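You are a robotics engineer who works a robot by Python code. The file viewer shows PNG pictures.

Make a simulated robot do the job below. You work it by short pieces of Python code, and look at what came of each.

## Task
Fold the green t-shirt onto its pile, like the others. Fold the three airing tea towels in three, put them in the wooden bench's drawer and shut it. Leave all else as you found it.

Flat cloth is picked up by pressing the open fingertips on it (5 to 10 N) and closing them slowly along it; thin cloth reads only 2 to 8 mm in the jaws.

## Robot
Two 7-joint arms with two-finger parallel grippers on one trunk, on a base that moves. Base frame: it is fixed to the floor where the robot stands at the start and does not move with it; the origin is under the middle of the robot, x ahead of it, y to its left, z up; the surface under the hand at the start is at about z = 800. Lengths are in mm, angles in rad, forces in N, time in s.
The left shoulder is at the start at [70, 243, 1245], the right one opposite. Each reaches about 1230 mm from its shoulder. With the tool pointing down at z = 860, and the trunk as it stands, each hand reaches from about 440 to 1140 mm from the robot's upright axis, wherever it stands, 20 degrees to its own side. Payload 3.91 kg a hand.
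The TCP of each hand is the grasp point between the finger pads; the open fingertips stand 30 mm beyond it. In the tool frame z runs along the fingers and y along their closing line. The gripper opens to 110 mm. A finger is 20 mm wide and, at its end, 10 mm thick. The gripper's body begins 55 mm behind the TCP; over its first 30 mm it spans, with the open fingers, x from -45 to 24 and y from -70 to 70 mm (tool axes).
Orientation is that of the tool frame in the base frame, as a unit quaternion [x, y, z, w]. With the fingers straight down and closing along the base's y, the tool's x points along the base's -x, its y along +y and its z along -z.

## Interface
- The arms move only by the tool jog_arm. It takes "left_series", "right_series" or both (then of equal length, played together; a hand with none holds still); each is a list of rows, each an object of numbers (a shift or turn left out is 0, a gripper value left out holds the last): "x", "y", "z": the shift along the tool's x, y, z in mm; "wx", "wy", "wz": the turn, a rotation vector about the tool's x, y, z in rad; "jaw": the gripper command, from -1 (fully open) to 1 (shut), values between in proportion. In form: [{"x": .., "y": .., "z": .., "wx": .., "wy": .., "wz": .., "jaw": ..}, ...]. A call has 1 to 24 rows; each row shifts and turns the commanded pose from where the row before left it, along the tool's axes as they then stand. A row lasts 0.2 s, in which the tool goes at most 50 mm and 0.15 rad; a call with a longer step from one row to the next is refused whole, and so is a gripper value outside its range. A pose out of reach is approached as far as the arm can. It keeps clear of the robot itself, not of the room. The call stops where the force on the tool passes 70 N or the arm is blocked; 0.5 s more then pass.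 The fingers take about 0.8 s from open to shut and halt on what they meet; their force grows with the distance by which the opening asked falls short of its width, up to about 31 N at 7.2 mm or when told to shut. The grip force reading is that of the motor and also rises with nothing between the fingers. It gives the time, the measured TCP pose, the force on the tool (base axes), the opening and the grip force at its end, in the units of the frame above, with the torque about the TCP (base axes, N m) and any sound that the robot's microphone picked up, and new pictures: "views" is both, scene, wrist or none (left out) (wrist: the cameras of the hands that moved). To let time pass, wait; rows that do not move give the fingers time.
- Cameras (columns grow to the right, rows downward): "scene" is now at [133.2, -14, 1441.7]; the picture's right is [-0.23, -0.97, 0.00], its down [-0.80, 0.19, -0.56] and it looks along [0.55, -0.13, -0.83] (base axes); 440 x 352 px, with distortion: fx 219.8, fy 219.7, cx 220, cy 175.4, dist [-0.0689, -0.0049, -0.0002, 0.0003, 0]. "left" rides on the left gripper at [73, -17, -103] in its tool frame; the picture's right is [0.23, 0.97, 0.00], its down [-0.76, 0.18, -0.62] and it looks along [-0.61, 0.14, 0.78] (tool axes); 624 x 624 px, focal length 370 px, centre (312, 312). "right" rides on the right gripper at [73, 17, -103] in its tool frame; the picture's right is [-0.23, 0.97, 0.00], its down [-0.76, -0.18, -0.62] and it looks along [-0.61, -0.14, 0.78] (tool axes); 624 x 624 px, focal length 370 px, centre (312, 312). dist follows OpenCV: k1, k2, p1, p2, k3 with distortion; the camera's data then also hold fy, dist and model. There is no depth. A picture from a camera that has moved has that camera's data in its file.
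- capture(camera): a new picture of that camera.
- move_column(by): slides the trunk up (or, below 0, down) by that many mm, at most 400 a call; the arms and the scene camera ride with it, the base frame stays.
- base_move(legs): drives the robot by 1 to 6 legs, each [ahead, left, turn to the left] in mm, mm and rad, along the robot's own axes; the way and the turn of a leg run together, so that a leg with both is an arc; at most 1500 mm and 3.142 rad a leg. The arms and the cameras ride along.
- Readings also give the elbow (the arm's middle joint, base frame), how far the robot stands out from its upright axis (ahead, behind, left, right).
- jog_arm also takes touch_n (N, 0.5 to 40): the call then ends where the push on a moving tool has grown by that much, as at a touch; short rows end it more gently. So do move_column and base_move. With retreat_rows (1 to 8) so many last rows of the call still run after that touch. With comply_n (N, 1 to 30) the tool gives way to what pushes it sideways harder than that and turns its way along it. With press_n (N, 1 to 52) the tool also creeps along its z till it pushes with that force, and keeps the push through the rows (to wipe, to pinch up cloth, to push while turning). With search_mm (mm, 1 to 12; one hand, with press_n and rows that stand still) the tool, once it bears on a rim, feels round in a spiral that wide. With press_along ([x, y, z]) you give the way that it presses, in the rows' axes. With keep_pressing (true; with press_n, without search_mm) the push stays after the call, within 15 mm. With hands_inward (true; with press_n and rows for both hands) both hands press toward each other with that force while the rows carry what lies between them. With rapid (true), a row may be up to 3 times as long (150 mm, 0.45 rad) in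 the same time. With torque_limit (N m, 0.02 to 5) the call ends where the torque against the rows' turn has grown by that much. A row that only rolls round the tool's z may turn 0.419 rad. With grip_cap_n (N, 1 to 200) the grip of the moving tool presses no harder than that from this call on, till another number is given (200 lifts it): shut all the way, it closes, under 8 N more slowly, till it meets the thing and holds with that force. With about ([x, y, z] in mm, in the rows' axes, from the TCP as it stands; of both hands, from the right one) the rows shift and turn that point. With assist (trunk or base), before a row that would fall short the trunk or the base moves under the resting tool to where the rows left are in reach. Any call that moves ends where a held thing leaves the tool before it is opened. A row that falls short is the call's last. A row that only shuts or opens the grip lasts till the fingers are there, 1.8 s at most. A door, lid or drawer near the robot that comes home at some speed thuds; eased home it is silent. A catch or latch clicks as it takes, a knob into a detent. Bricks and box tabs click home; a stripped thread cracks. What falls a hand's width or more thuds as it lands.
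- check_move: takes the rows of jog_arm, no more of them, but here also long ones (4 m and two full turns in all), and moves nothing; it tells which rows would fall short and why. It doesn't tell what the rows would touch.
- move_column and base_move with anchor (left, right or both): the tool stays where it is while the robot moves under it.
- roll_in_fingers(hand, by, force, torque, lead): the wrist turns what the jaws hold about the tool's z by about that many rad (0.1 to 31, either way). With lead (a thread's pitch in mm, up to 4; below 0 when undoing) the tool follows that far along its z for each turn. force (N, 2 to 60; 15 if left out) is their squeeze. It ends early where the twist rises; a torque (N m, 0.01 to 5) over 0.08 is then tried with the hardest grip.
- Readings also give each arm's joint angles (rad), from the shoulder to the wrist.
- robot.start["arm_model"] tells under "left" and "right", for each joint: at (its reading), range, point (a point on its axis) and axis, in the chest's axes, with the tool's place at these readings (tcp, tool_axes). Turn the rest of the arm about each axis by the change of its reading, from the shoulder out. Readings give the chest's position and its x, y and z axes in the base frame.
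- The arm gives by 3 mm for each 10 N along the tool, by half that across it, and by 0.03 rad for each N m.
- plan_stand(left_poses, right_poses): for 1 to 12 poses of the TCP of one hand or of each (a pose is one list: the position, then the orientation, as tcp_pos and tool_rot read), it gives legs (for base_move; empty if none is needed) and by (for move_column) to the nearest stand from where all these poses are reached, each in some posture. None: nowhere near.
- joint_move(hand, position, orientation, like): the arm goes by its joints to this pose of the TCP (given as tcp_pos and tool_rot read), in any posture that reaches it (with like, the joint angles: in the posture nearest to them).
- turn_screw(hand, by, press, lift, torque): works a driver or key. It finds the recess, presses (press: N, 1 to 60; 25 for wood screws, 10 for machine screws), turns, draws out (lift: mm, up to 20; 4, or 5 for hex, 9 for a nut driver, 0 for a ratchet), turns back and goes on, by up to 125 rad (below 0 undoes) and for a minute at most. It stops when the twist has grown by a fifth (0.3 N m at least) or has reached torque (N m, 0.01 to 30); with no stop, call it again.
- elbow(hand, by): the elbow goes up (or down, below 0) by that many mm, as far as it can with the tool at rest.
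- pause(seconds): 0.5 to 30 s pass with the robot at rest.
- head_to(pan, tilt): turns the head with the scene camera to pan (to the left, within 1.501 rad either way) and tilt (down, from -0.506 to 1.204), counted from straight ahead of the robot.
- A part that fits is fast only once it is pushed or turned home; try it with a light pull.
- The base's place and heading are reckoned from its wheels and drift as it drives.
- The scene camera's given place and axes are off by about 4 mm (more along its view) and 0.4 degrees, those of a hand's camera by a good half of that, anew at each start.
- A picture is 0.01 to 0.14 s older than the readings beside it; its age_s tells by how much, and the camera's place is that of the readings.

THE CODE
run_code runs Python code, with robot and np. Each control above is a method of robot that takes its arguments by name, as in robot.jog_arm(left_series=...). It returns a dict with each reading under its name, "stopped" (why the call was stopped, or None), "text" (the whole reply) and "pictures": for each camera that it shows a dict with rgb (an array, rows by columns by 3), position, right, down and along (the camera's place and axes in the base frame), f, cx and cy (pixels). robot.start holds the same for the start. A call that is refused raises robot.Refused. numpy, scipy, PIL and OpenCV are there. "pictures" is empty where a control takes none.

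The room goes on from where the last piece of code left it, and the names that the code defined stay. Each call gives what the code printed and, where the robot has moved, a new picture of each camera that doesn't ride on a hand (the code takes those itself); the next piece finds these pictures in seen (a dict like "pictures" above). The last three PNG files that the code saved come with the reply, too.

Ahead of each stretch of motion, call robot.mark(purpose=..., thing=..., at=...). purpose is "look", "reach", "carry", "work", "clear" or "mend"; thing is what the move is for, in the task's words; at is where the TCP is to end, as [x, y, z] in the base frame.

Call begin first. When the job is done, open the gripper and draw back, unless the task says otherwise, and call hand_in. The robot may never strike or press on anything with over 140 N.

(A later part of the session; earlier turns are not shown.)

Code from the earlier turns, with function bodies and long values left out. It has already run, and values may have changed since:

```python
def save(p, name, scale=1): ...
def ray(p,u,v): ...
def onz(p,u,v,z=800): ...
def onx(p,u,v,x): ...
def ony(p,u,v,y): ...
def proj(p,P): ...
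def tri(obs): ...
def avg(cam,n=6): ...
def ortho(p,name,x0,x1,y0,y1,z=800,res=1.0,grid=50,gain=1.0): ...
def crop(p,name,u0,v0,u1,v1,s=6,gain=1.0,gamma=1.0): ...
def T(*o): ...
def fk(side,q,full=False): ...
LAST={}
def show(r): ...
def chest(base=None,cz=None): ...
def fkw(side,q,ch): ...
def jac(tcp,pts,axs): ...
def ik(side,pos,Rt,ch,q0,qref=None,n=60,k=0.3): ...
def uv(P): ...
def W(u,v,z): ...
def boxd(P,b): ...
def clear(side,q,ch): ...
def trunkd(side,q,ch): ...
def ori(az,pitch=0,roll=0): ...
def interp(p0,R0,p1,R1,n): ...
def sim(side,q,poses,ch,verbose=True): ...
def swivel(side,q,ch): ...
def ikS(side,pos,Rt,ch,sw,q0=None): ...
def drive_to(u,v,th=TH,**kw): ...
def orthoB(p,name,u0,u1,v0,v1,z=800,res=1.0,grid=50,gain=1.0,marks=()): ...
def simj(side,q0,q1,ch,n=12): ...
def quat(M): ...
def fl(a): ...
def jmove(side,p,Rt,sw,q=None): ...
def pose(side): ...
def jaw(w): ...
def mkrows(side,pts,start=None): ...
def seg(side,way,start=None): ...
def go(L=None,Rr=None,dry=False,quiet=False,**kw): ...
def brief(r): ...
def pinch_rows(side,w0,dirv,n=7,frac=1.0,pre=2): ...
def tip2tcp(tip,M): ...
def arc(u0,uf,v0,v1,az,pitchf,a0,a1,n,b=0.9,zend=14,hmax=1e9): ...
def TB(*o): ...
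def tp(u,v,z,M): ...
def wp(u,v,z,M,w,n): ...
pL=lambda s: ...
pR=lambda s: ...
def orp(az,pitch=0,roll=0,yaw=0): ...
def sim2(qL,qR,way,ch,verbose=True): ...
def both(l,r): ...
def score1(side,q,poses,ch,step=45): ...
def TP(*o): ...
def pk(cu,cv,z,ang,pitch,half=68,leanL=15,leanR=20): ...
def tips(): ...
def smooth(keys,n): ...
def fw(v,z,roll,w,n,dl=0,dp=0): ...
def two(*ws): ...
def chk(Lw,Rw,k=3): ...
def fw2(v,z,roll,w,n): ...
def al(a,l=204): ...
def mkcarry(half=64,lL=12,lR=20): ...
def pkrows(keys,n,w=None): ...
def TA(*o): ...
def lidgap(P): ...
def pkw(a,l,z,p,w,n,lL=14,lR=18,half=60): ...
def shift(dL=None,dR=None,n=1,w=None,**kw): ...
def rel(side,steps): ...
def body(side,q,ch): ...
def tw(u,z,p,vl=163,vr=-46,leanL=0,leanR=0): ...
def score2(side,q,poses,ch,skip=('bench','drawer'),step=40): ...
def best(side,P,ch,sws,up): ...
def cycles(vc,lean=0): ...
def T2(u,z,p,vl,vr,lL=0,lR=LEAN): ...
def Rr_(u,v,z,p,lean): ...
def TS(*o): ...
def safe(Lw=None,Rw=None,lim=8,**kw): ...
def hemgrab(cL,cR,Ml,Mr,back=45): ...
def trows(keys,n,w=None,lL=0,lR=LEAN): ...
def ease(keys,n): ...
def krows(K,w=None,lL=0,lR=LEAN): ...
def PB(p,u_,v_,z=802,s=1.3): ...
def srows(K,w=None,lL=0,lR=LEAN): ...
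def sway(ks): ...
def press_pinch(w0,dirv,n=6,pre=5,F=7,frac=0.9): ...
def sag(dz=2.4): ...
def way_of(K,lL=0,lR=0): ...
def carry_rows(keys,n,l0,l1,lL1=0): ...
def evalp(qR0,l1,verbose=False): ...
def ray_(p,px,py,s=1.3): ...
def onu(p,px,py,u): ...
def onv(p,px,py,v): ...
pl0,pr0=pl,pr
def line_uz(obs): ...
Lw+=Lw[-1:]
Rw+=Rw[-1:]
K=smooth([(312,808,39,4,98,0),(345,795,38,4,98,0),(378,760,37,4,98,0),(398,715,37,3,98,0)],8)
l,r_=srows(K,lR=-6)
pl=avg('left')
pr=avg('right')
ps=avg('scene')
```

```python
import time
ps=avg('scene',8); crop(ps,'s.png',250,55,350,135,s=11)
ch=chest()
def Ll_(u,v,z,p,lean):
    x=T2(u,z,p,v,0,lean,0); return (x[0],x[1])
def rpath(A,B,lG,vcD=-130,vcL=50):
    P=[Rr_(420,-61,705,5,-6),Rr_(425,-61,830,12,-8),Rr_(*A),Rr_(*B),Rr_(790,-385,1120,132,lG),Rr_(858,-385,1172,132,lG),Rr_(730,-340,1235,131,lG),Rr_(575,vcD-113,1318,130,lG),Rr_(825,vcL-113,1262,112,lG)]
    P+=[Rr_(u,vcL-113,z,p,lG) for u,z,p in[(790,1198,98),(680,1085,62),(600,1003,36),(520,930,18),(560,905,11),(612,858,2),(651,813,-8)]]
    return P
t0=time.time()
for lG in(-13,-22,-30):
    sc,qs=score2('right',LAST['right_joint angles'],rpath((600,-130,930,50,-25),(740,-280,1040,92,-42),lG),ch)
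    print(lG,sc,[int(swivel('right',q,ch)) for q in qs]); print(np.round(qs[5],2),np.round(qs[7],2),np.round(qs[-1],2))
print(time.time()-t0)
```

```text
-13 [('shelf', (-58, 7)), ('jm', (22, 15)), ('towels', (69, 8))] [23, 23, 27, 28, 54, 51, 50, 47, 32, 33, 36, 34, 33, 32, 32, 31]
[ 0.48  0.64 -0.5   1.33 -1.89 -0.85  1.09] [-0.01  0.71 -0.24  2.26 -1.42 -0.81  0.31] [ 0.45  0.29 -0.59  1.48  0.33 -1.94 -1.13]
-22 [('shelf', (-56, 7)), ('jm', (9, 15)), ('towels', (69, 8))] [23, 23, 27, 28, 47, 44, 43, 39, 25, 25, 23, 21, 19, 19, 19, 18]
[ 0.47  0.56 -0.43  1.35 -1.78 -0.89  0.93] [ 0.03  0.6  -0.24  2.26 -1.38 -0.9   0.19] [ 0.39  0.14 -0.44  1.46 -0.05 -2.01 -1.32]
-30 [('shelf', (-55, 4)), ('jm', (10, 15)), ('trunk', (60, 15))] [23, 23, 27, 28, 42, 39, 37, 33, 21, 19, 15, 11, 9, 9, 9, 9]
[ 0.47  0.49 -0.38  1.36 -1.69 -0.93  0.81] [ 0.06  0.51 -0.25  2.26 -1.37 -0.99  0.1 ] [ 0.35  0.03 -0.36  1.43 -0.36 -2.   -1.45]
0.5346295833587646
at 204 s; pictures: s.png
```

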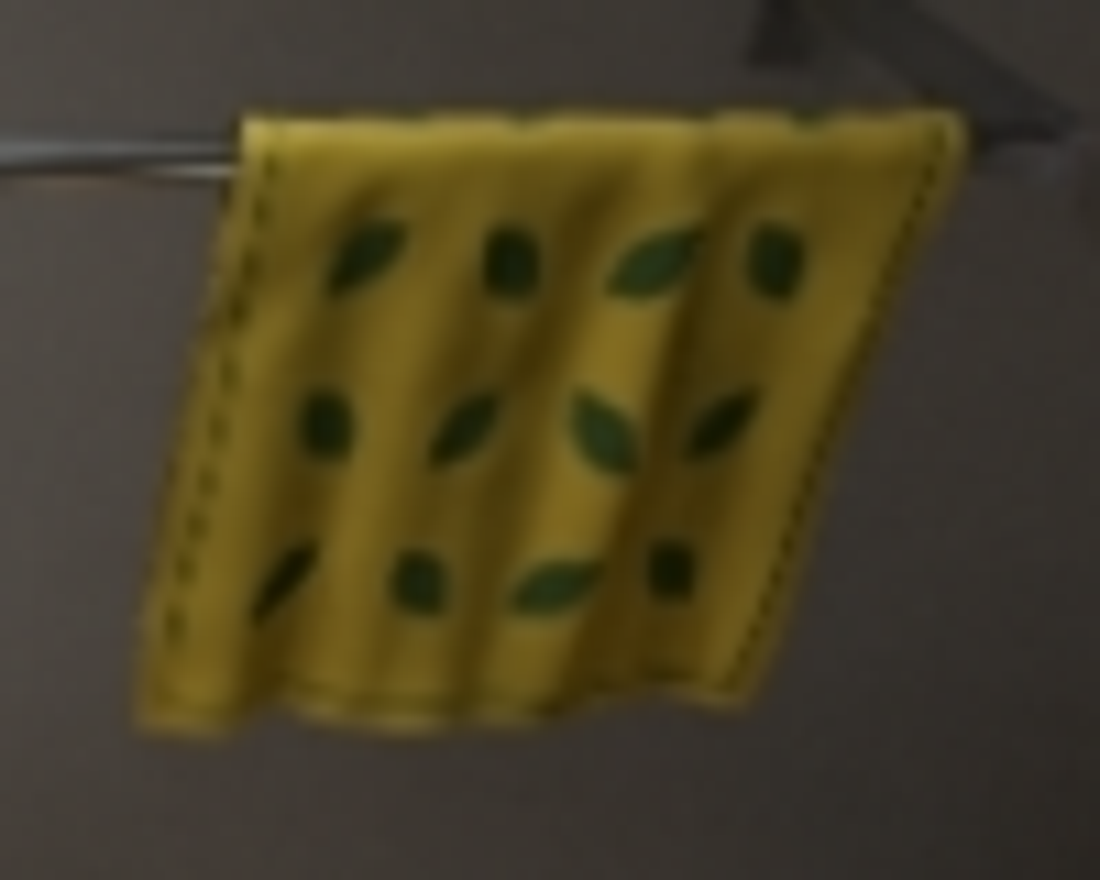

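```python
rng=np.random.default_rng(0)
def cem(f,mu,sd,it=5,n=40,el=8,tmax=100):
    mu=np.array(mu,float); sd=np.array(sd,float); best=(-1e9,None); t0=time.time()
    for i in range(it):
        X=mu+sd*rng.standard_normal((n,len(mu))); 
        if best[1] is not None: X[0]=best[1]
        S=np.array([f(x) for x in X]); o=np.argsort(-S)[:el]
        best=(S[o[0]],X[o[0]].copy()); mu=X[o].mean(0); sd=0.6*X[o].std(0)+0.35*sd
        print(i,np.round(best[0]),np.round(best[1]))
        if time.time()-t0>tmax: break
    return best
q0=LAST['right_joint angles']
def fR(x):
    P=rpath((x[0],x[1],x[2],x[3],x[4]),(x[5],x[6],x[7],x[8],x[9]),x[10],vcD=-60,vcL=50)[:9]
    sc,qs=score2('right',q0,P,ch,step=60)
    L=sum(np.linalg.norm(P[i+1][0]-P[i][0]) for i in range(1,4))
    return min(sc[0][1][0],35)-0.05*(L-600)-0.3*max(0,-x[10]-25)-(100 if x[2]<900 or x[7]<950 or x[5]>800 else 0)
b=cem(fR,[600,-110,930,50,-25,740,-250,1040,92,-42,-28],[50,50,30,15,14,40,60,40,12,14,6],it=8,n=40)
x=b[1]; sc,qs=score2('right',q0,rpath(x[:5],x[5:10],x[10],-60),ch); print(sc,[int(swivel('right',q,ch)) for q in qs])
```

```text
0 -5.0 [ 618.  -44.  930.   66.   -5.  786. -392. 1089.   96.  -36.  -26.]
1 -0.0 [ 582. -118.  973.   51.  -11.  794. -259. 1082.   84.  -27.  -28.]
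2 5.0 [ 632. -114.  918.   65.   -8.  754. -334.  996.   91.  -45.  -30.]
3 7.0 [ 597. -103.  933.   53.   -6.  773. -283. 1019.   93.  -35.  -33.]
4 17.0 [ 610.  -65.  931.   38.   -4.  737. -258. 1044.   83.  -32.  -32.]
5 18.0 [ 588.  -70.  960.   49.   -6.  741. -288. 1051.   84.  -31.  -30.]
6 19.0 [ 600.  -74.  937.   58.   -8.  752. -242. 1032.   92.  -28.  -29.]
7 24.0 [ 617.  -55.  939.   57.   -8.  749. -262. 1041.   97.  -30.  -32.]
[('trunk', (-50, 12)), ('shelf', (26, 4)), ('jm', (26, 13))] [23, 23, 23, 13, 25, 23, 16, 1, -4, -9, -15, -19, -22, -21, -20, -20]
at 204 s; pictures: none, as the robot has not moved
```

```python
def rpath2(A,B,lG,lE,vcD,vcL):
    P=[Rr_(420,-61,705,5,-6),Rr_(425,-61,830,12,-8),Rr_(*A),Rr_(*B),Rr_(790,-385,1120,132,lG),Rr_(858,-385,1172,132,lG),Rr_(730,-310,1235,131,lG),Rr_(575,vcD-113,1318,130,lG),Rr_(825,vcL-113,1262,112,lE)]
    P+=[Rr_(u,vcL-113,z,p,lE) for u,z,p in[(790,1198,98),(680,1085,62),(600,1003,36),(520,930,20),(560,905,12),(612,858,4),(651,813,-5)]]
    return P
for lE in(-13,-18,-24):
  for vcL in(60,20):
    sc,qs=score2('right',q0,rpath2((617,-58,939,57,-8),(749,-262,1041,97,-30),-30,lE,-70,vcL),ch); print(lE,vcL,sc,[int(swivel('right',q,ch)) for q in qs],np.round(qs[-1],2))
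def lpath(A,B,lG,lE,vcD,vcL):
    P=[Ll_(420,134,705,5,0),Ll_(425,140,830,12,0),Ll_(*A),Ll_(*B),Ll_(790,-165,1120,132,lG),Ll_(858,-165,1165,132,lG),Ll_(730,-86,1235,131,lG),Ll_(575,vcD+113,1318,130,lG),Ll_(825,vcL+113,1262,112,lE)]
    P+=[Ll_(u,vcL+113,z,p,lE) for u,z,p in[(790,1198,98),(680,1085,62),(600,1003,36),(520,930,20),(560,905,12),(612,858,4),(651,813,-5)]]
    return P
for lG in(0,-10,-20):
  for A,B in(((617,200,939,57,10),(749,30,1041,97,15)),((617,170,939,57,0),(749,-10,1041,97,0))):
    sc,qs=score2('left',LAST['left_joint angles'],lpath(A,B,lG,0,-70,40),ch); print(lG,sc,[int(swivel('left',q,ch)) for q in qs],np.round(qs[5],2),np.round(qs[-1],2))
```

```text
-13 60 [('shelf', (15, 4)), ('jm', (22, 15)), ('trunk', (63, 8))] [23, 23, 24, 13, 27, 24, 16, 3, 7, 13, 17, 15, 14, 13, 13, 13] [ 0.34  0.1  -0.34  1.51  0.   -1.95 -1.34]
-13 20 [('shelf', (15, 4)), ('jm', (25, 15)), ('trunk', (66, 7))] [23, 23, 24, 13, 27, 24, 16, 3, 11, 18, 24, 23, 23, 22, 22, 21] [ 0.36  0.21 -0.4   1.52  0.13 -1.93 -1.29]
-18 60 [('shelf', (15, 4)), ('jm', (23, 15)), ('trunk', (52, 8))] [23, 23, 24, 13, 27, 24, 16, 3, 3, 5, 7, 5, 3, 3, 3, 3] [ 0.31 -0.02 -0.23  1.5  -0.26 -1.94 -1.48]
-18 20 [('shelf', (15, 4)), ('jm', (22, 15)), ('trunk', (62, 8))] [23, 23, 24, 13, 27, 24, 16, 3, 6, 10, 14, 13, 12, 12, 11, 11] [ 0.33  0.09 -0.29  1.51 -0.13 -1.95 -1.43]
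-24 60 [('trunk', (-13, 13)), ('shelf', (15, 4)), ('jm', (35, 15))] [23, 23, 24, 13, 27, 24, 16, 3, -1, -2, -3, -6, -9, -8, -8, -8] [ 0.29 -0.16 -0.11  1.47 -0.56 -1.88 -1.62]
-24 20 [('shelf', (15, 4)), ('jm', (29, 15)), ('trunk', (48, 15))] [23, 23, 24, 13, 27, 24, 16, 3, 1, 1, 3, 1, 0, 0, 0, 0] [ 0.3  -0.05 -0.16  1.49 -0.43 -1.91 -1.58]
0 [('trunk', (35, 4)), ('jm', (48, 5)), ('towels', (69, 8))] [19, 20, 32, 31, 47, 49, 45, 43, 49, 48, 44, 40, 36, 36, 36, 35] [ 0.88 -0.21 -1.23  0.8  -1.66 -1.27  0.52] [ 0.53  0.24 -0.78  1.47  0.6  -1.76 -0.79]
0 [('trunk', (28, 4)), ('jm', (41, 13)), ('towels', (69, 8))] [19, 20, 31, 27, 39, 41, 35, 32, 39, 37, 34, 29, 25, 25, 25, 24] [ 0.84 -0.23 -1.11  0.8  -1.79 -1.22  0.53] [ 0.45  0.15 -0.62  1.47  0.43 -1.83 -0.91]
-10 [('trunk', (49, 4)), ('jm', (53, 13)), ('towels', (69, 8))] [19, 20, 32, 31, 52, 54, 49, 48, 50, 49, 45, 40, 37, 36, 36, 36] [ 0.9  -0.12 -1.29  0.91 -1.67 -1.14  0.52] [ 0.54  0.25 -0.79  1.47  0.61 -1.76 -0.79]
-10 [('trunk', (42, 4)), ('jm', (42, 13)), ('towels', (69, 8))] [19, 20, 31, 27, 44, 46, 40, 37, 39, 38, 34, 29, 25, 25, 25, 24] [ 0.84 -0.14 -1.17  0.91 -1.8  -1.07  0.54] [ 0.45  0.15 -0.62  1.47  0.44 -1.83 -0.91]
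-20 [('jm', (54, 13)), ('trunk', (62, 3)), ('towels', (69, 8))] [19, 20, 32, 31, 57, 59, 54, 53, 51, 50, 46, 41, 38, 37, 37, 37] [ 0.93 -0.04 -1.35  1.   -1.69 -1.01  0.56] [ 0.55  0.25 -0.81  1.47  0.62 -1.75 -0.78]
-20 [('jm', (42, 13)), ('trunk', (57, 4)), ('towels', (69, 8))] [19, 20, 31, 27, 49, 52, 45, 43, 40, 39, 35, 30, 26, 26, 26, 25] [ 0.87 -0.05 -1.23  1.   -1.81 -0.94  0.57] [ 0.46  0.16 -0.64  1.47  0.45 -1.82 -0.9 ]
at 204 s; pictures: none, as the robot has not moved
```

```python
def fR2(x,ret=False):
    P=rpath2(x[:5],x[5:10],x[10],x[10]+6,-70,35)
    sc,qs=score2('right',q0,P,ch,step=70)
    L=sum(np.linalg.norm(P[i+1][0]-P[i][0]) for i in range(1,4))
    if ret: return sc,qs
    sc=[s for s in sc if not (s[0]=='jm' and s[1][1]>=13)]
    return min(sc[0][1][0],35)-0.04*(L-600)-1.0*max(0,-x[10]-24)-(100 if x[2]<900 or x[7]<950 or x[5]>770 else 0)
b=cem(fR2,[610,-60,939,57,-8,745,-255,1041,95,-29,-27],[30,30,20,10,8,20,30,25,8,7,3],it=9,n=36,tmax=90)
x=b[1]; sc,qs=fR2(x,True); print(sc,[int(swivel('right',q,ch)) for q in qs])
```

```text
0 9.0 [ 612.  -39.  942.   55.   -1.  738. -228. 1094.  103.  -32.  -28.]
1 9.0 [ 612.  -39.  942.   55.   -1.  738. -228. 1094.  103.  -32.  -28.]
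2 11.0 [ 605.  -93.  937.   44.  -14.  726. -217. 1097.  105.  -21.  -28.]
3 11.0 [ 605.  -93.  937.   44.  -14.  726. -217. 1097.  105.  -21.  -28.]
4 12.0 [ 610.  -81.  947.   54.   -9.  726. -221. 1101.  101.  -26.  -28.]
5 14.0 [ 610.  -81.  933.   45.   -4.  732. -220. 1078.  101.  -28.  -28.]
6 14.0 [ 599.  -69.  931.   52.   -6.  741. -234. 1070.  110.  -28.  -28.]
7 15.0 [ 623.  -76.  926.   53.   -6.  725. -217. 1067.  103.  -28.  -28.]
8 15.0 [ 623.  -76.  926.   53.   -6.  725. -217. 1067.  103.  -28.  -28.]
[('shelf', (18, 4)), ('trunk', (19, 8)), ('jm', (32, 15))] [23, 23, 26, 3, 26, 23, 13, -3, -6, -3, -1, -3, -5, -4, -4, -4]
at 204 s; pictures: none, as the robot has not moved
```

```python
from scipy.interpolate import PchipInterpolator
def keyrows(KL,KR,ns):
    """keys (u,v,z,pitch,lean,opening); ns rows between keys; smooth through the keys"""
    t=np.r_[0,np.cumsum(ns)]; tt=np.arange(1,t[-1]+1); out=[]
    for K,f in((KL,Ll_),(KR,Rr_)):
        X=PchipInterpolator(t,np.array(K,float))(tt); out.append([f(*x[:5])+(float(x[5]),) for x in X])
    return out
def steps(P,side):
    rows=mkrows(side,P); return int(max(np.linalg.norm([r_['x'],r_['y'],r_['z']]) for r_ in rows)),round(max(np.linalg.norm([r_['wx'],r_['wy'],r_['wz']]) for r_ in rows),3)
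def test(Lw,Rw,verbose=False):
    qL,qR,w=sim2(LAST['left_joint angles'],LAST['right_joint angles'],[(l[0],l[1],r[0],r[1]) for l,r in zip(Lw,Rw)],chest(),verbose=verbose)
    print({k:int(v) for k,v in w.items() if v<45},'sw',int(swivel('left',qL,chest())),int(swivel('right',qR,chest())),np.round(qL,2),np.round(qR,2),'steps',steps(Lw,'left'),steps(Rw,'right'),len(Lw))
L1,R1=sway([(403,704,37,5,98,0,0,2,-6),(418,706,37,9,98,0,36,3,-6)])
KL=[(418,135,706,9,0,36),(422,137,770,11,0,40),(450,150,860,19,0,46),(615,175,935,55,2,56),(735,20,1055,99,-8,56),(785,-150,1115,132,-16,56)]
KR=[(418,-61,706,9,-6,36),(422,-61,770,11,-7,40),(450,-61,860,19,-7,46),(615,-62,935,55,-7,56),(735,-235,1055,99,-29,56),(785,-366,1118,132,-30,56)]
L2,R2=keyrows(KL,KR,[2,3,6,8,7])
test(L1+L2,R1+R2)
KL3=[KL[-1],(858,-165,1165,132,-16,56),(730,-86,1235,131,-16,0),(575,43,1318,130,-16,0),(825,153,1262,112,-2,0),(680,153,1085,62,-2,0),(520,153,930,19,-2,0),(651,153,813,-6,-2,0)]
KR3=[KR[-1],(858,-385,1172,132,-30,56),(730,-310,1235,131,-30,0),(575,-183,1318,130,-30,0),(825,-73,1262,112,-15,0),(680,-73,1085,62,-15,0),(520,-73,930,19,-15,0),(651,-73,813,-6,-15,0)]
L3,R3=keyrows(KL3,KR3,[3,5,6,8,8,8,6])
test(L1+L2+L3,R1+R2+R3)
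```

```text
{'l.bench': 15, 'l.drawer': -6, 'l.trunk': 42, 'l.jm': 28, 'r.shelf': 18, 'r.bench': 14, 'r.drawer': -6, 'r.jm': 31} sw 44 27 [ 0.72 -0.03 -1.19  1.12 -1.88 -1.01  0.48] [ 0.27  0.37 -0.18  1.48 -1.91 -0.85  0.87] steps (33, np.float64(0.119)) (33, np.float64(0.119)) 31
{'l.bench': 10, 'l.drawer': -6, 'l.trunk': 39, 'l.jm': 16, 'r.shelf': 17, 'r.bench': 10, 'r.drawer': -6, 'r.jm': 3} sw 24 15 [ 0.45  0.15 -0.61  1.47  0.47 -1.82 -0.92] [ 0.35  0.13 -0.35  1.5  -0.   -1.96 -1.35] steps (48, np.float64(0.126)) (48, np.float64(0.126)) 75
at 204 s; pictures: none, as the robot has not moved
```

```python
robot.mark(purpose='clear',thing='blue tea towel',at=[float(x) for x in R2[4][0]])
r=safe(L1+L2[:5],R1+R2[:5])
pl=avg('left',3); pr=avg('right',3); ps=avg('scene')
save(pl,'l.png',1.3); save(pr,'r.png',1.3); crop(ps,'s.png',160,190,340,345,s=6)
```

```text
plan {'l.bench': 15, 'l.drawer': -6, 'r.bench': 14, 'r.drawer': -6} swivel 22 23
t 207.2 stopped None
  left [440.1 150.9 888.1] F [ 0.7 -0.  -0.2] open 46.1 gf 0.0 E [ 82. 533. 934.] q [ 0.1   0.32 -0.78  2.09  0.05 -1.72 -0.7 ]
  right [439.4 -57.  889. ] F [-0.4 -0.3  0.7] open 46.1 gf 0.1 E [ -46. -277.  942.] q [-0.1   0.38 -0.43  2.17  0.04 -1.67 -1.06]
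   {"left joints allow a turn about the tool's z of": [3.84, -1.396], "right joints allow a turn about the tool's z of": [1.222, -3.491], 'stops so far': 1}
  tips [array([449.6, 150.8, 859.6]), array([449.2, -60.6, 860.9])]
at 207 s; pictures: scene, l.png, r.png, s.png
```

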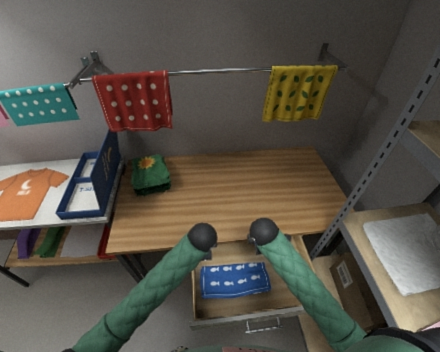

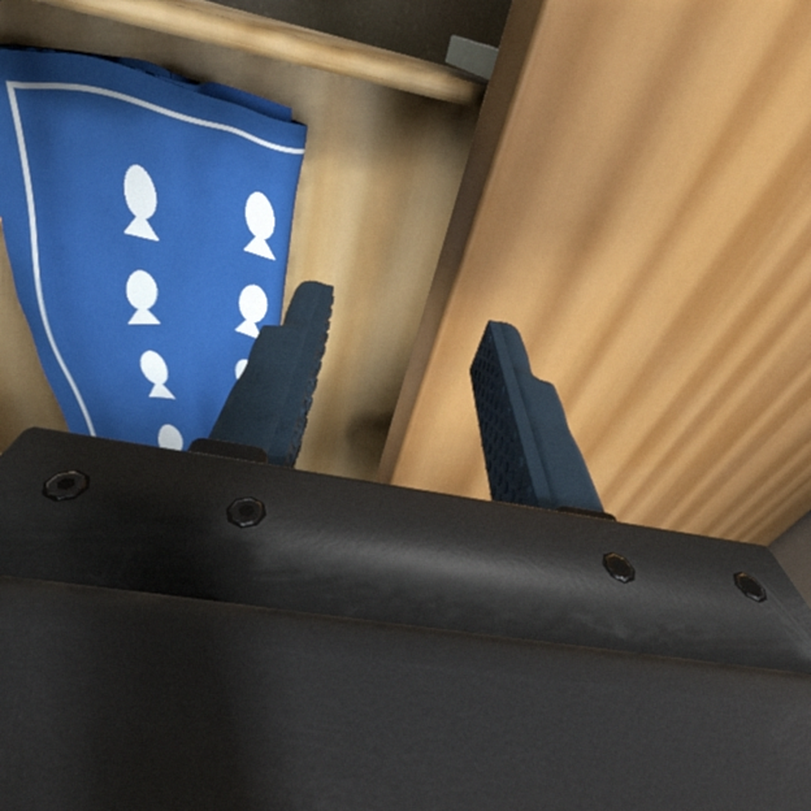

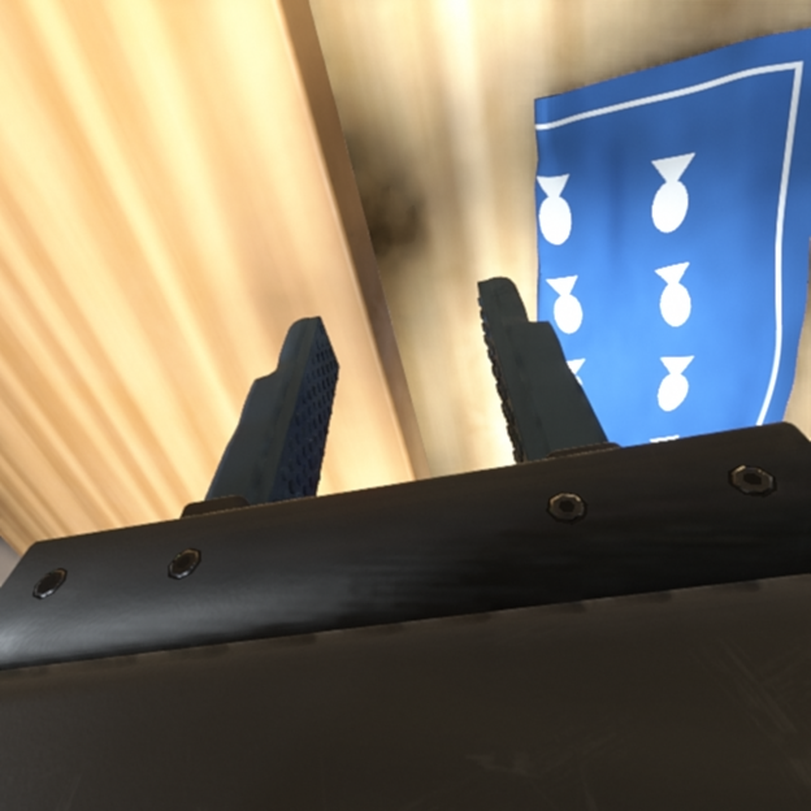

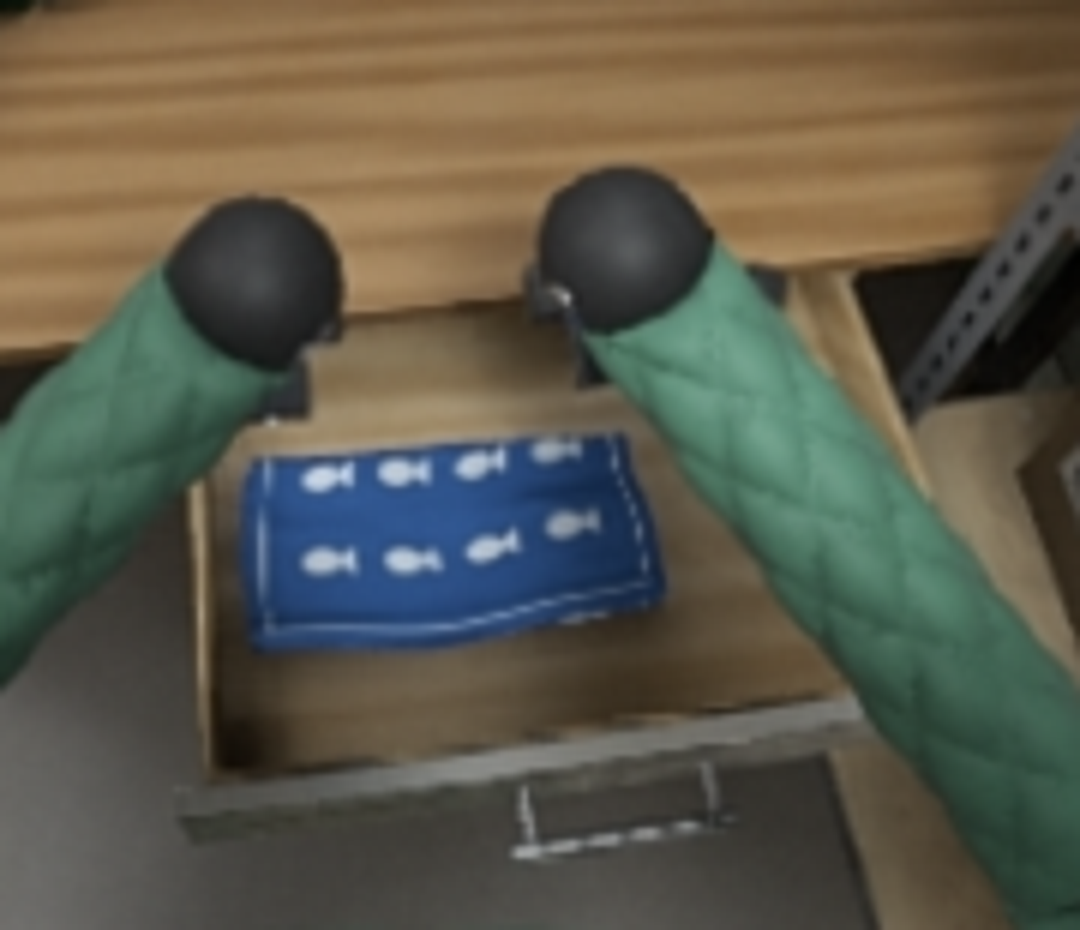

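```python
print('blue far corners',PB(pl,307,125,700),PB(pr,535,99,700),'stripe corners',PB(pl,9,83,702),PB(pr,800,65,702))
robot.mark(purpose='reach',thing='yellow tea towel',at=[float(x) for x in tp(858,-385,1172,R2[-1][1])])
r=safe(L2[5:],R2[5:])
pl=avg('left',3); pr=avg('right',3); ps=avg('scene')
save(pl,'l.png',1.3); save(pr,'r.png',1.3); crop(ps,'s.png',230,55,350,165,s=9)
```

```text
blue far corners [442.8 171.9] [ 427.6 -107. ] stripe corners [318.9 166.9] [320.5 -95.4]
plan {'r.shelf': 16} swivel 44 28
t 212.5 stopped None
  left [ 764.3 -140.7 1096.9] F [ 2.9  0.9 -1.2] open 55.4 gf 0.0 E [ 357.  336. 1050.] q [ 0.71 -0.02 -1.18  1.14 -1.88 -1.01  0.47]
  right [ 766.6 -352.7 1099.5] F [-4.4 -4.3  1.4] open 55.0 gf 0.1 E [ 137. -291.  972.] q [ 0.26  0.38 -0.18  1.49 -1.9  -0.86  0.87]
   {"left joints allow a turn about the tool's z of": [3.665, -2.443], "right joints allow a turn about the tool's z of": [2.094, -4.363], 'stops so far': 1}
  tips [array([ 785.8, -148.8, 1116.2]), array([ 786. , -367.6, 1116.9])]
at 213 s; pictures: scene, l.png, r.png, s.png
```

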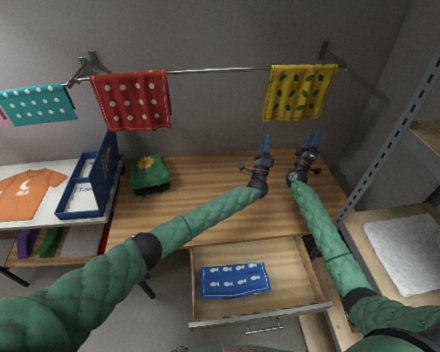

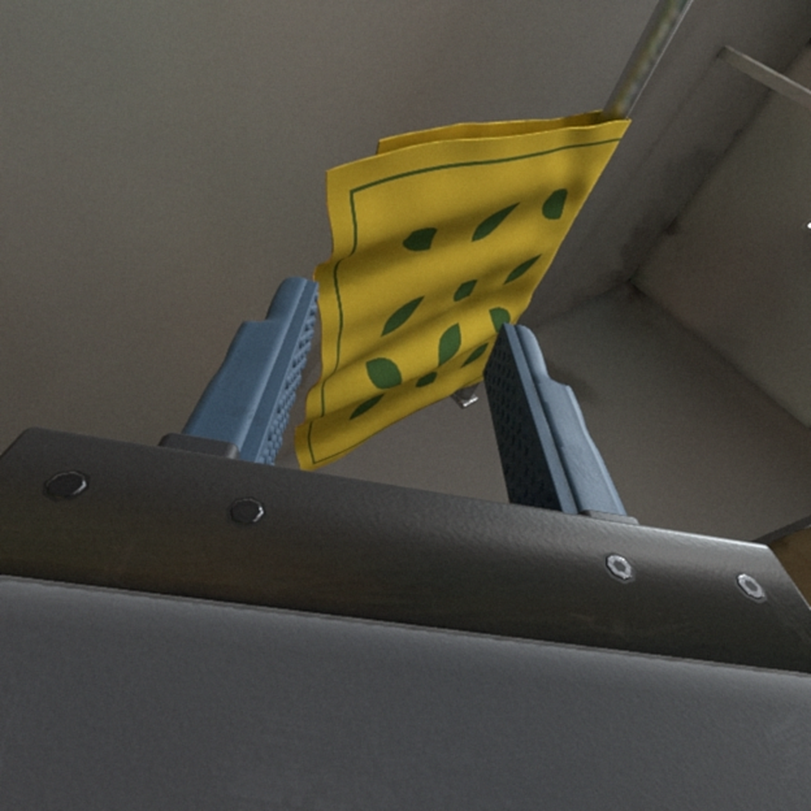

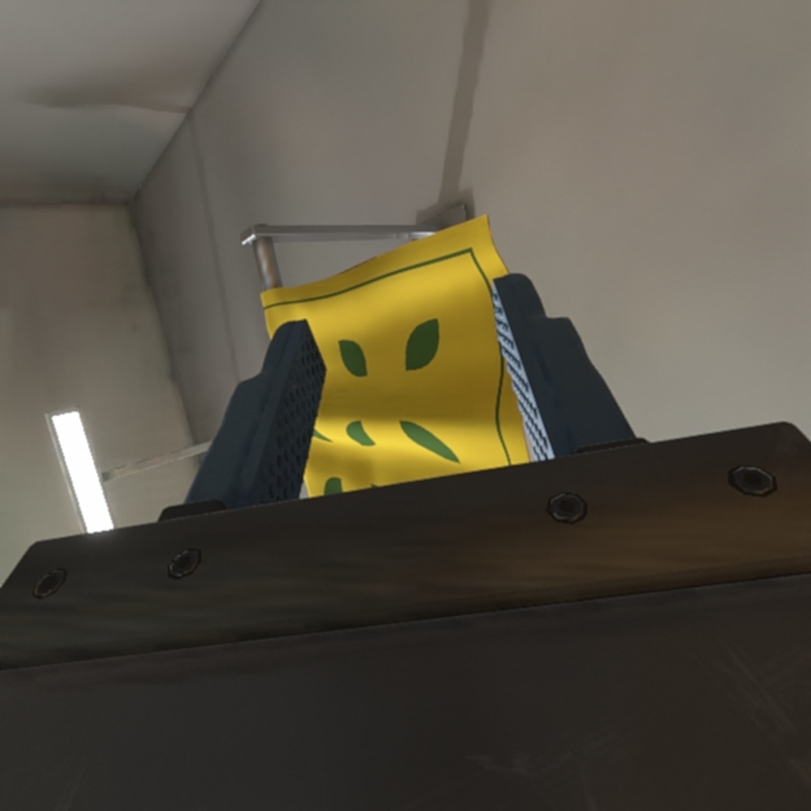

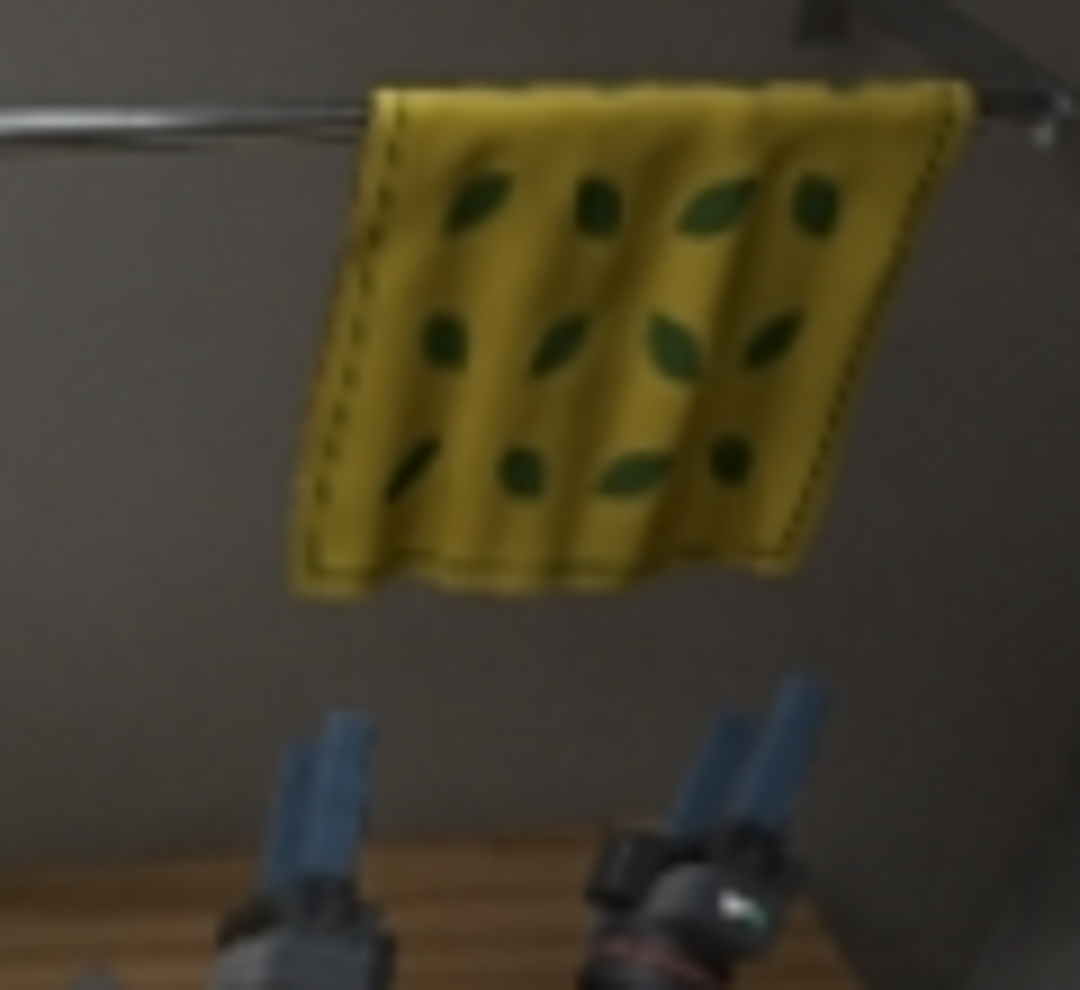

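```python
S=lambda x,y:(ps,230*9+x,55*9+y,9)
print('BL',TS((pl,328,171,1.3),S(291,599)))
print('BL stripe',TS((pl,352,191,1.3),S(313,573)))
print('BR scene+R',TS((pr,487,215,1.3),S(800,576)))
print('BR stripe L+R',TS((pr,471,250,1.3),(pl,314,463,1.3)), TS((pr,471,250,1.3),(pl,314,463,1.3),S(783,551)))
print('TL',TS((pl,631,121,1.3),S(374,92)),'TR',TS((pr,260,293,1.3),S(972,90)))
print('leaf1 R',TS((pr,422,345,1.3),(pl,367,406,1.3),S(731,460)),'leaf2',TS((pr,430,441,1.3),(pl,383,373,1.3),S(635,474)))
print('back flap corner L',[onv(pl,378,140,v) for v in(-140,-146,-152)])
crop(pl,'l.png',200,80,420,380,s=4,gain=1.5)
```

```text
BL (array([ 858.7, -142.2, 1133.6]), np.float64(1.0))
BL stripe (array([ 859.3, -152.3, 1146.5]), np.float64(2.7))
BR scene+R (array([ 856.7, -406. , 1131.5]), np.float64(2.7))
BR stripe L+R (array([ 863.2, -397.5, 1149. ]), np.float64(0.6)) (array([ 860.7, -394.3, 1146. ]), np.float64(4.3))
TL (array([ 866.6, -151.3, 1367.5]), np.float64(4.8)) TR (array([ 865.8, -418.1, 1365.6]), np.float64(3.3))
leaf1 R (array([ 866.1, -355.3, 1195. ]), np.float64(4.7)) leaf2 (array([ 858.3, -303.4, 1194.6]), np.float64(4.2))
back flap corner L [array([ 867.7, -140. , 1163.1]), array([ 877. , -146. , 1171.2]), array([ 886.3, -152. , 1179.4])]
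at 213 s; pictures: l.png
```

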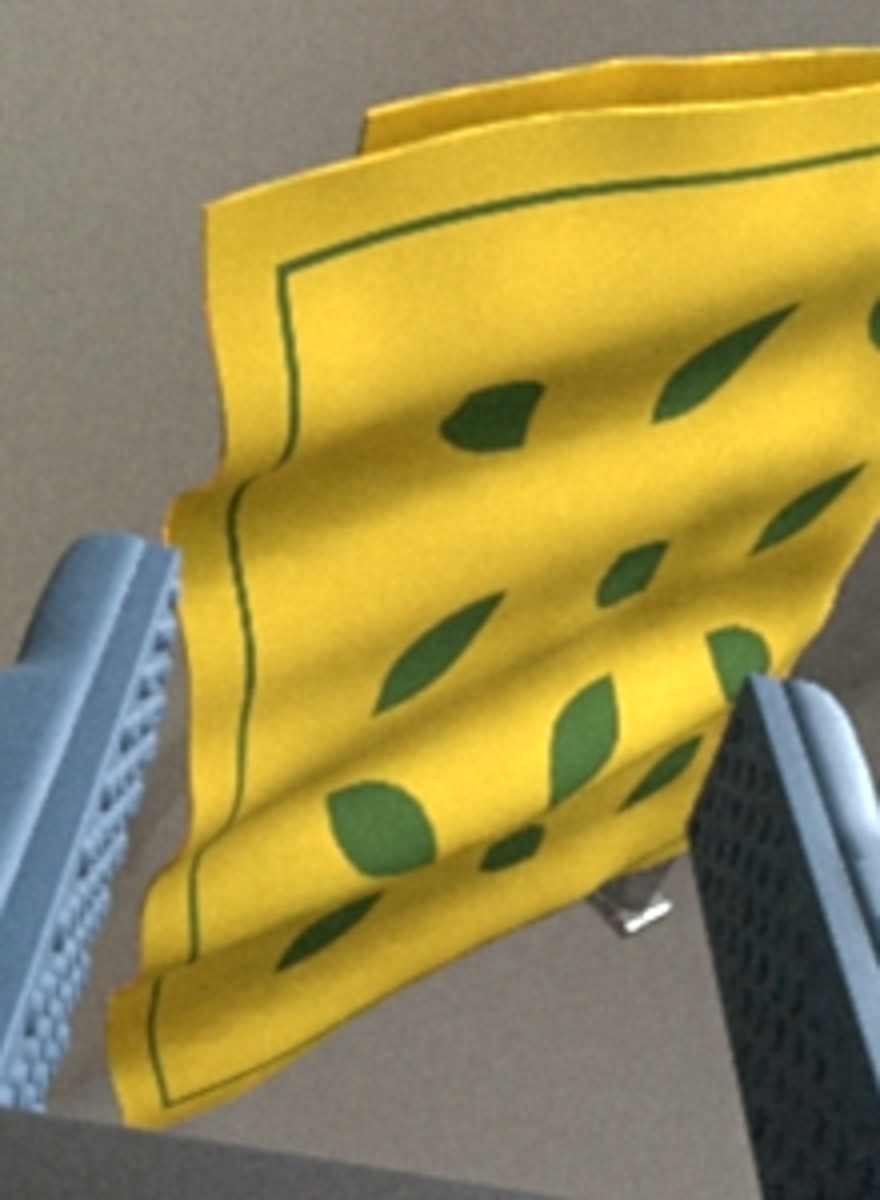

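```python
Ml=Ll_(0,0,0,132,-16)[1]; Mr=Rr_(0,0,0,132,-30)[1]
Lw,Rw=hemgrab((861,-165,1163),(865,-391,1163),Ml,Mr)
r=safe(Lw,Rw)
pl=avg('left',3); pr=avg('right',3); ps=avg('scene')
save(pl,'l.png',1.3); save(pr,'r.png',1.3); crop(ps,'s.png',230,55,350,165,s=9)
```

```text
plan {'r.shelf': 14} swivel 46 27
t 216.2 stopped None
  left [ 839.6 -156.  1144.7] F [ 2.9  0.6 -1.4] open 1.9 gf 31.2 E [ 399.  298. 1101.] q [ 0.83 -0.08 -1.16  0.98 -1.87 -0.98  0.56]
  right [ 844.1 -374.3 1146.4] F [-4.5 -4.5  1.4] open 0.0 gf 23.5 E [ 214. -291. 1005.] q [ 0.43  0.37 -0.2   1.35 -1.89 -0.83  0.87]
   {'left_mean force': [2.84, 0.7, -1.15], 'right_mean force': [-4.9, -3.76, 1.37], "left joints allow a turn about the tool's z of": [3.665, -2.443], "right joints allow a turn about the tool's z of": [2.094, -4.363], 'stops so far': 1}
  tips [array([ 860.9, -164.2, 1164.1]), array([ 863.2, -389.5, 1163.9])]
at 216 s; pictures: scene, l.png, r.png, s.png
```

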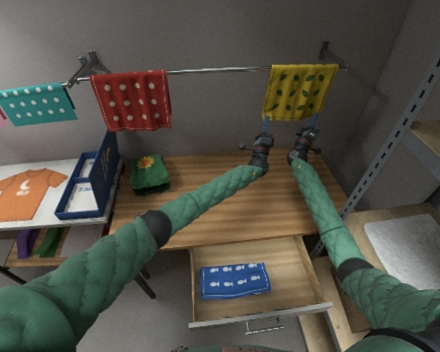

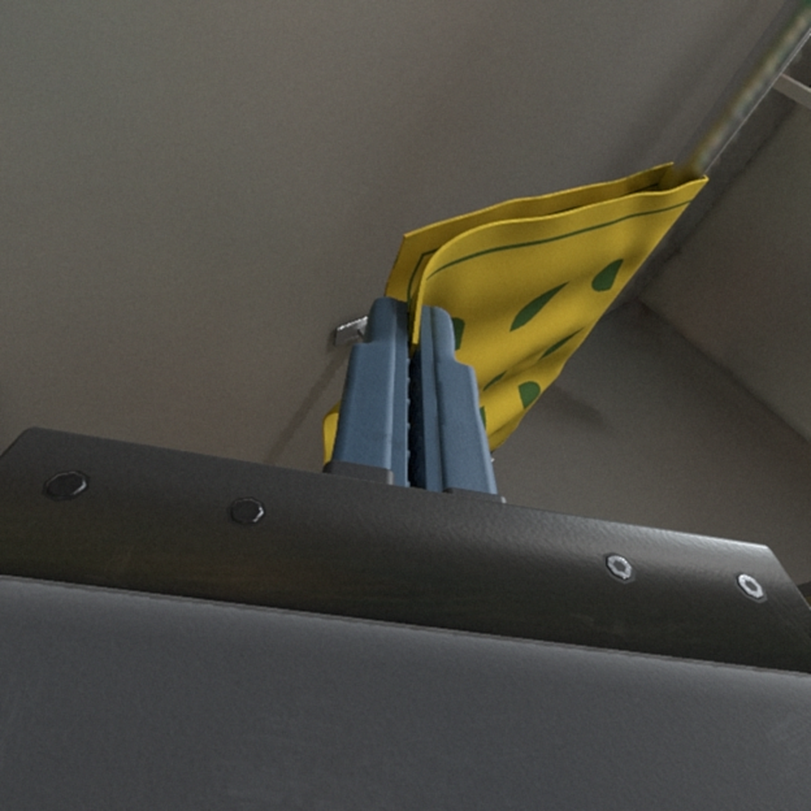

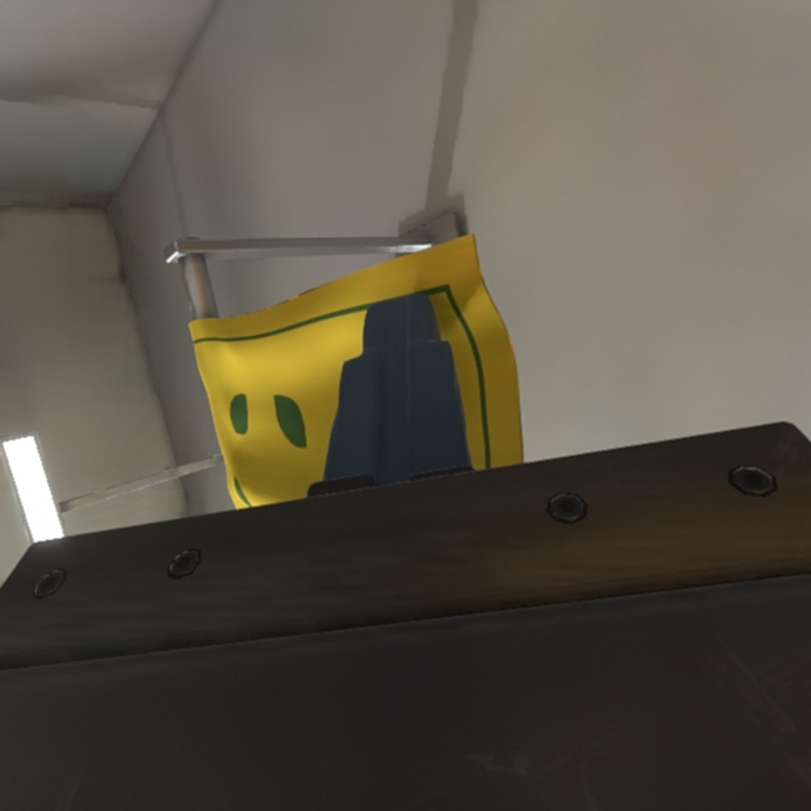

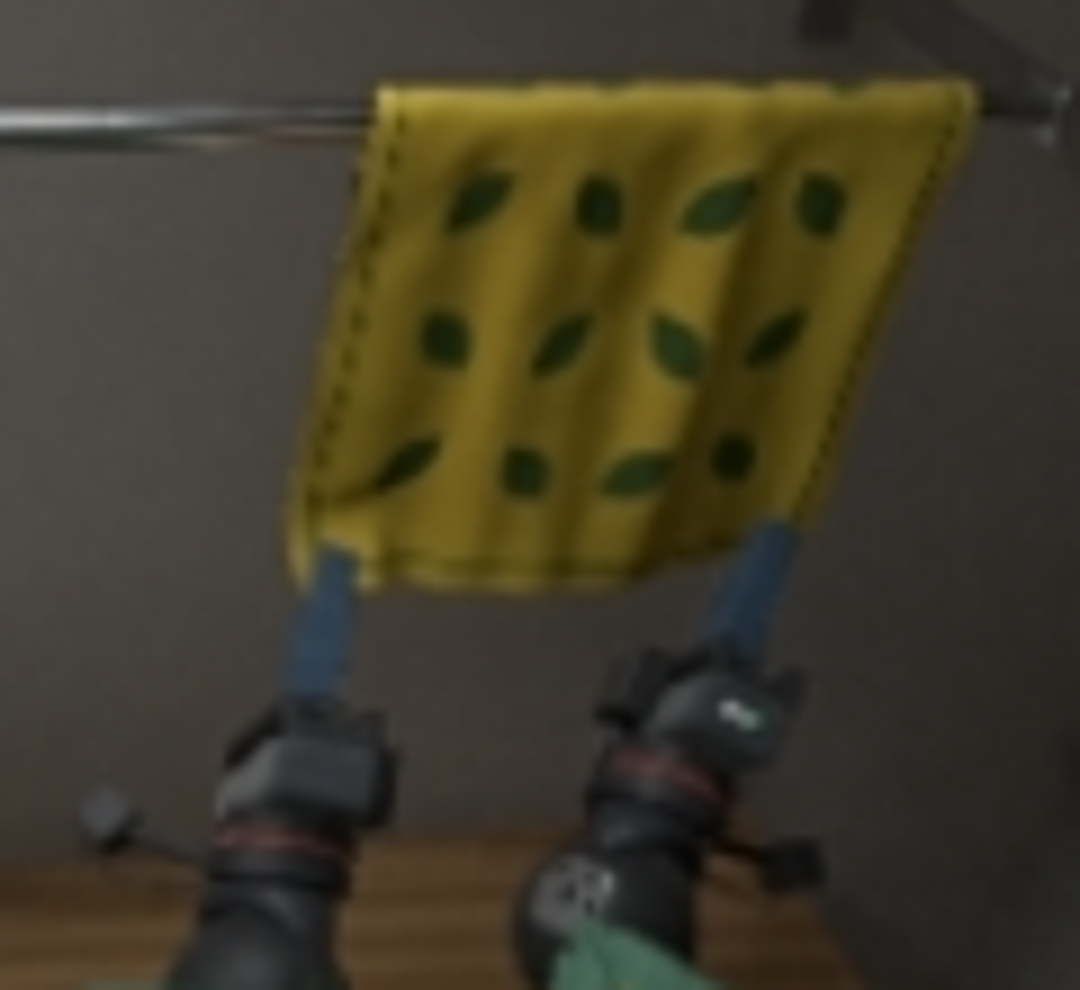

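```python
pr_pre=None
robot.mark(purpose='mend',thing='yellow tea towel',at=[float(x) for x in tp(862,-391,1160,Mr)])
Rw=seg('right',[(tp(850,-383,1146,Mr),Mr,20,1),(tp(828,-376,1122,Mr),Mr,66,3)])
r=safe(None,Rw)
pl=avg('left',3); pr=avg('right',3); ps=avg('scene')
crop(pl,'l.png',200,130,440,380,s=4,gain=1.5); save(pr,'r.png',1.3); crop(ps,'s.png',230,55,350,165,s=9)
```

```text
plan {'r.shelf': 13} swivel 47 28
t 217.5 stopped None
  left [ 839.5 -155.9 1144.8] F [ 2.8  0.7 -1.5] open 1.9 gf 30.6 E [ 399.  298. 1101.] q [ 0.83 -0.09 -1.16  0.98 -1.87 -0.98  0.57]
  right [ 807.9 -361.4 1105.6] F [-4.7 -4.2  1.5] open 65.9 gf 0.1 E [ 176. -290.  986.] q [ 0.35  0.37 -0.2   1.4  -1.92 -0.85  0.9 ]
   {"right joints allow a turn about the tool's z of": [2.094, -4.363], 'stops so far': 1}
  tips [array([ 860.8, -164.1, 1164.2]), array([ 827.4, -376.2, 1122.9])]
at 218 s; pictures: scene, l.png, r.png, s.png
```

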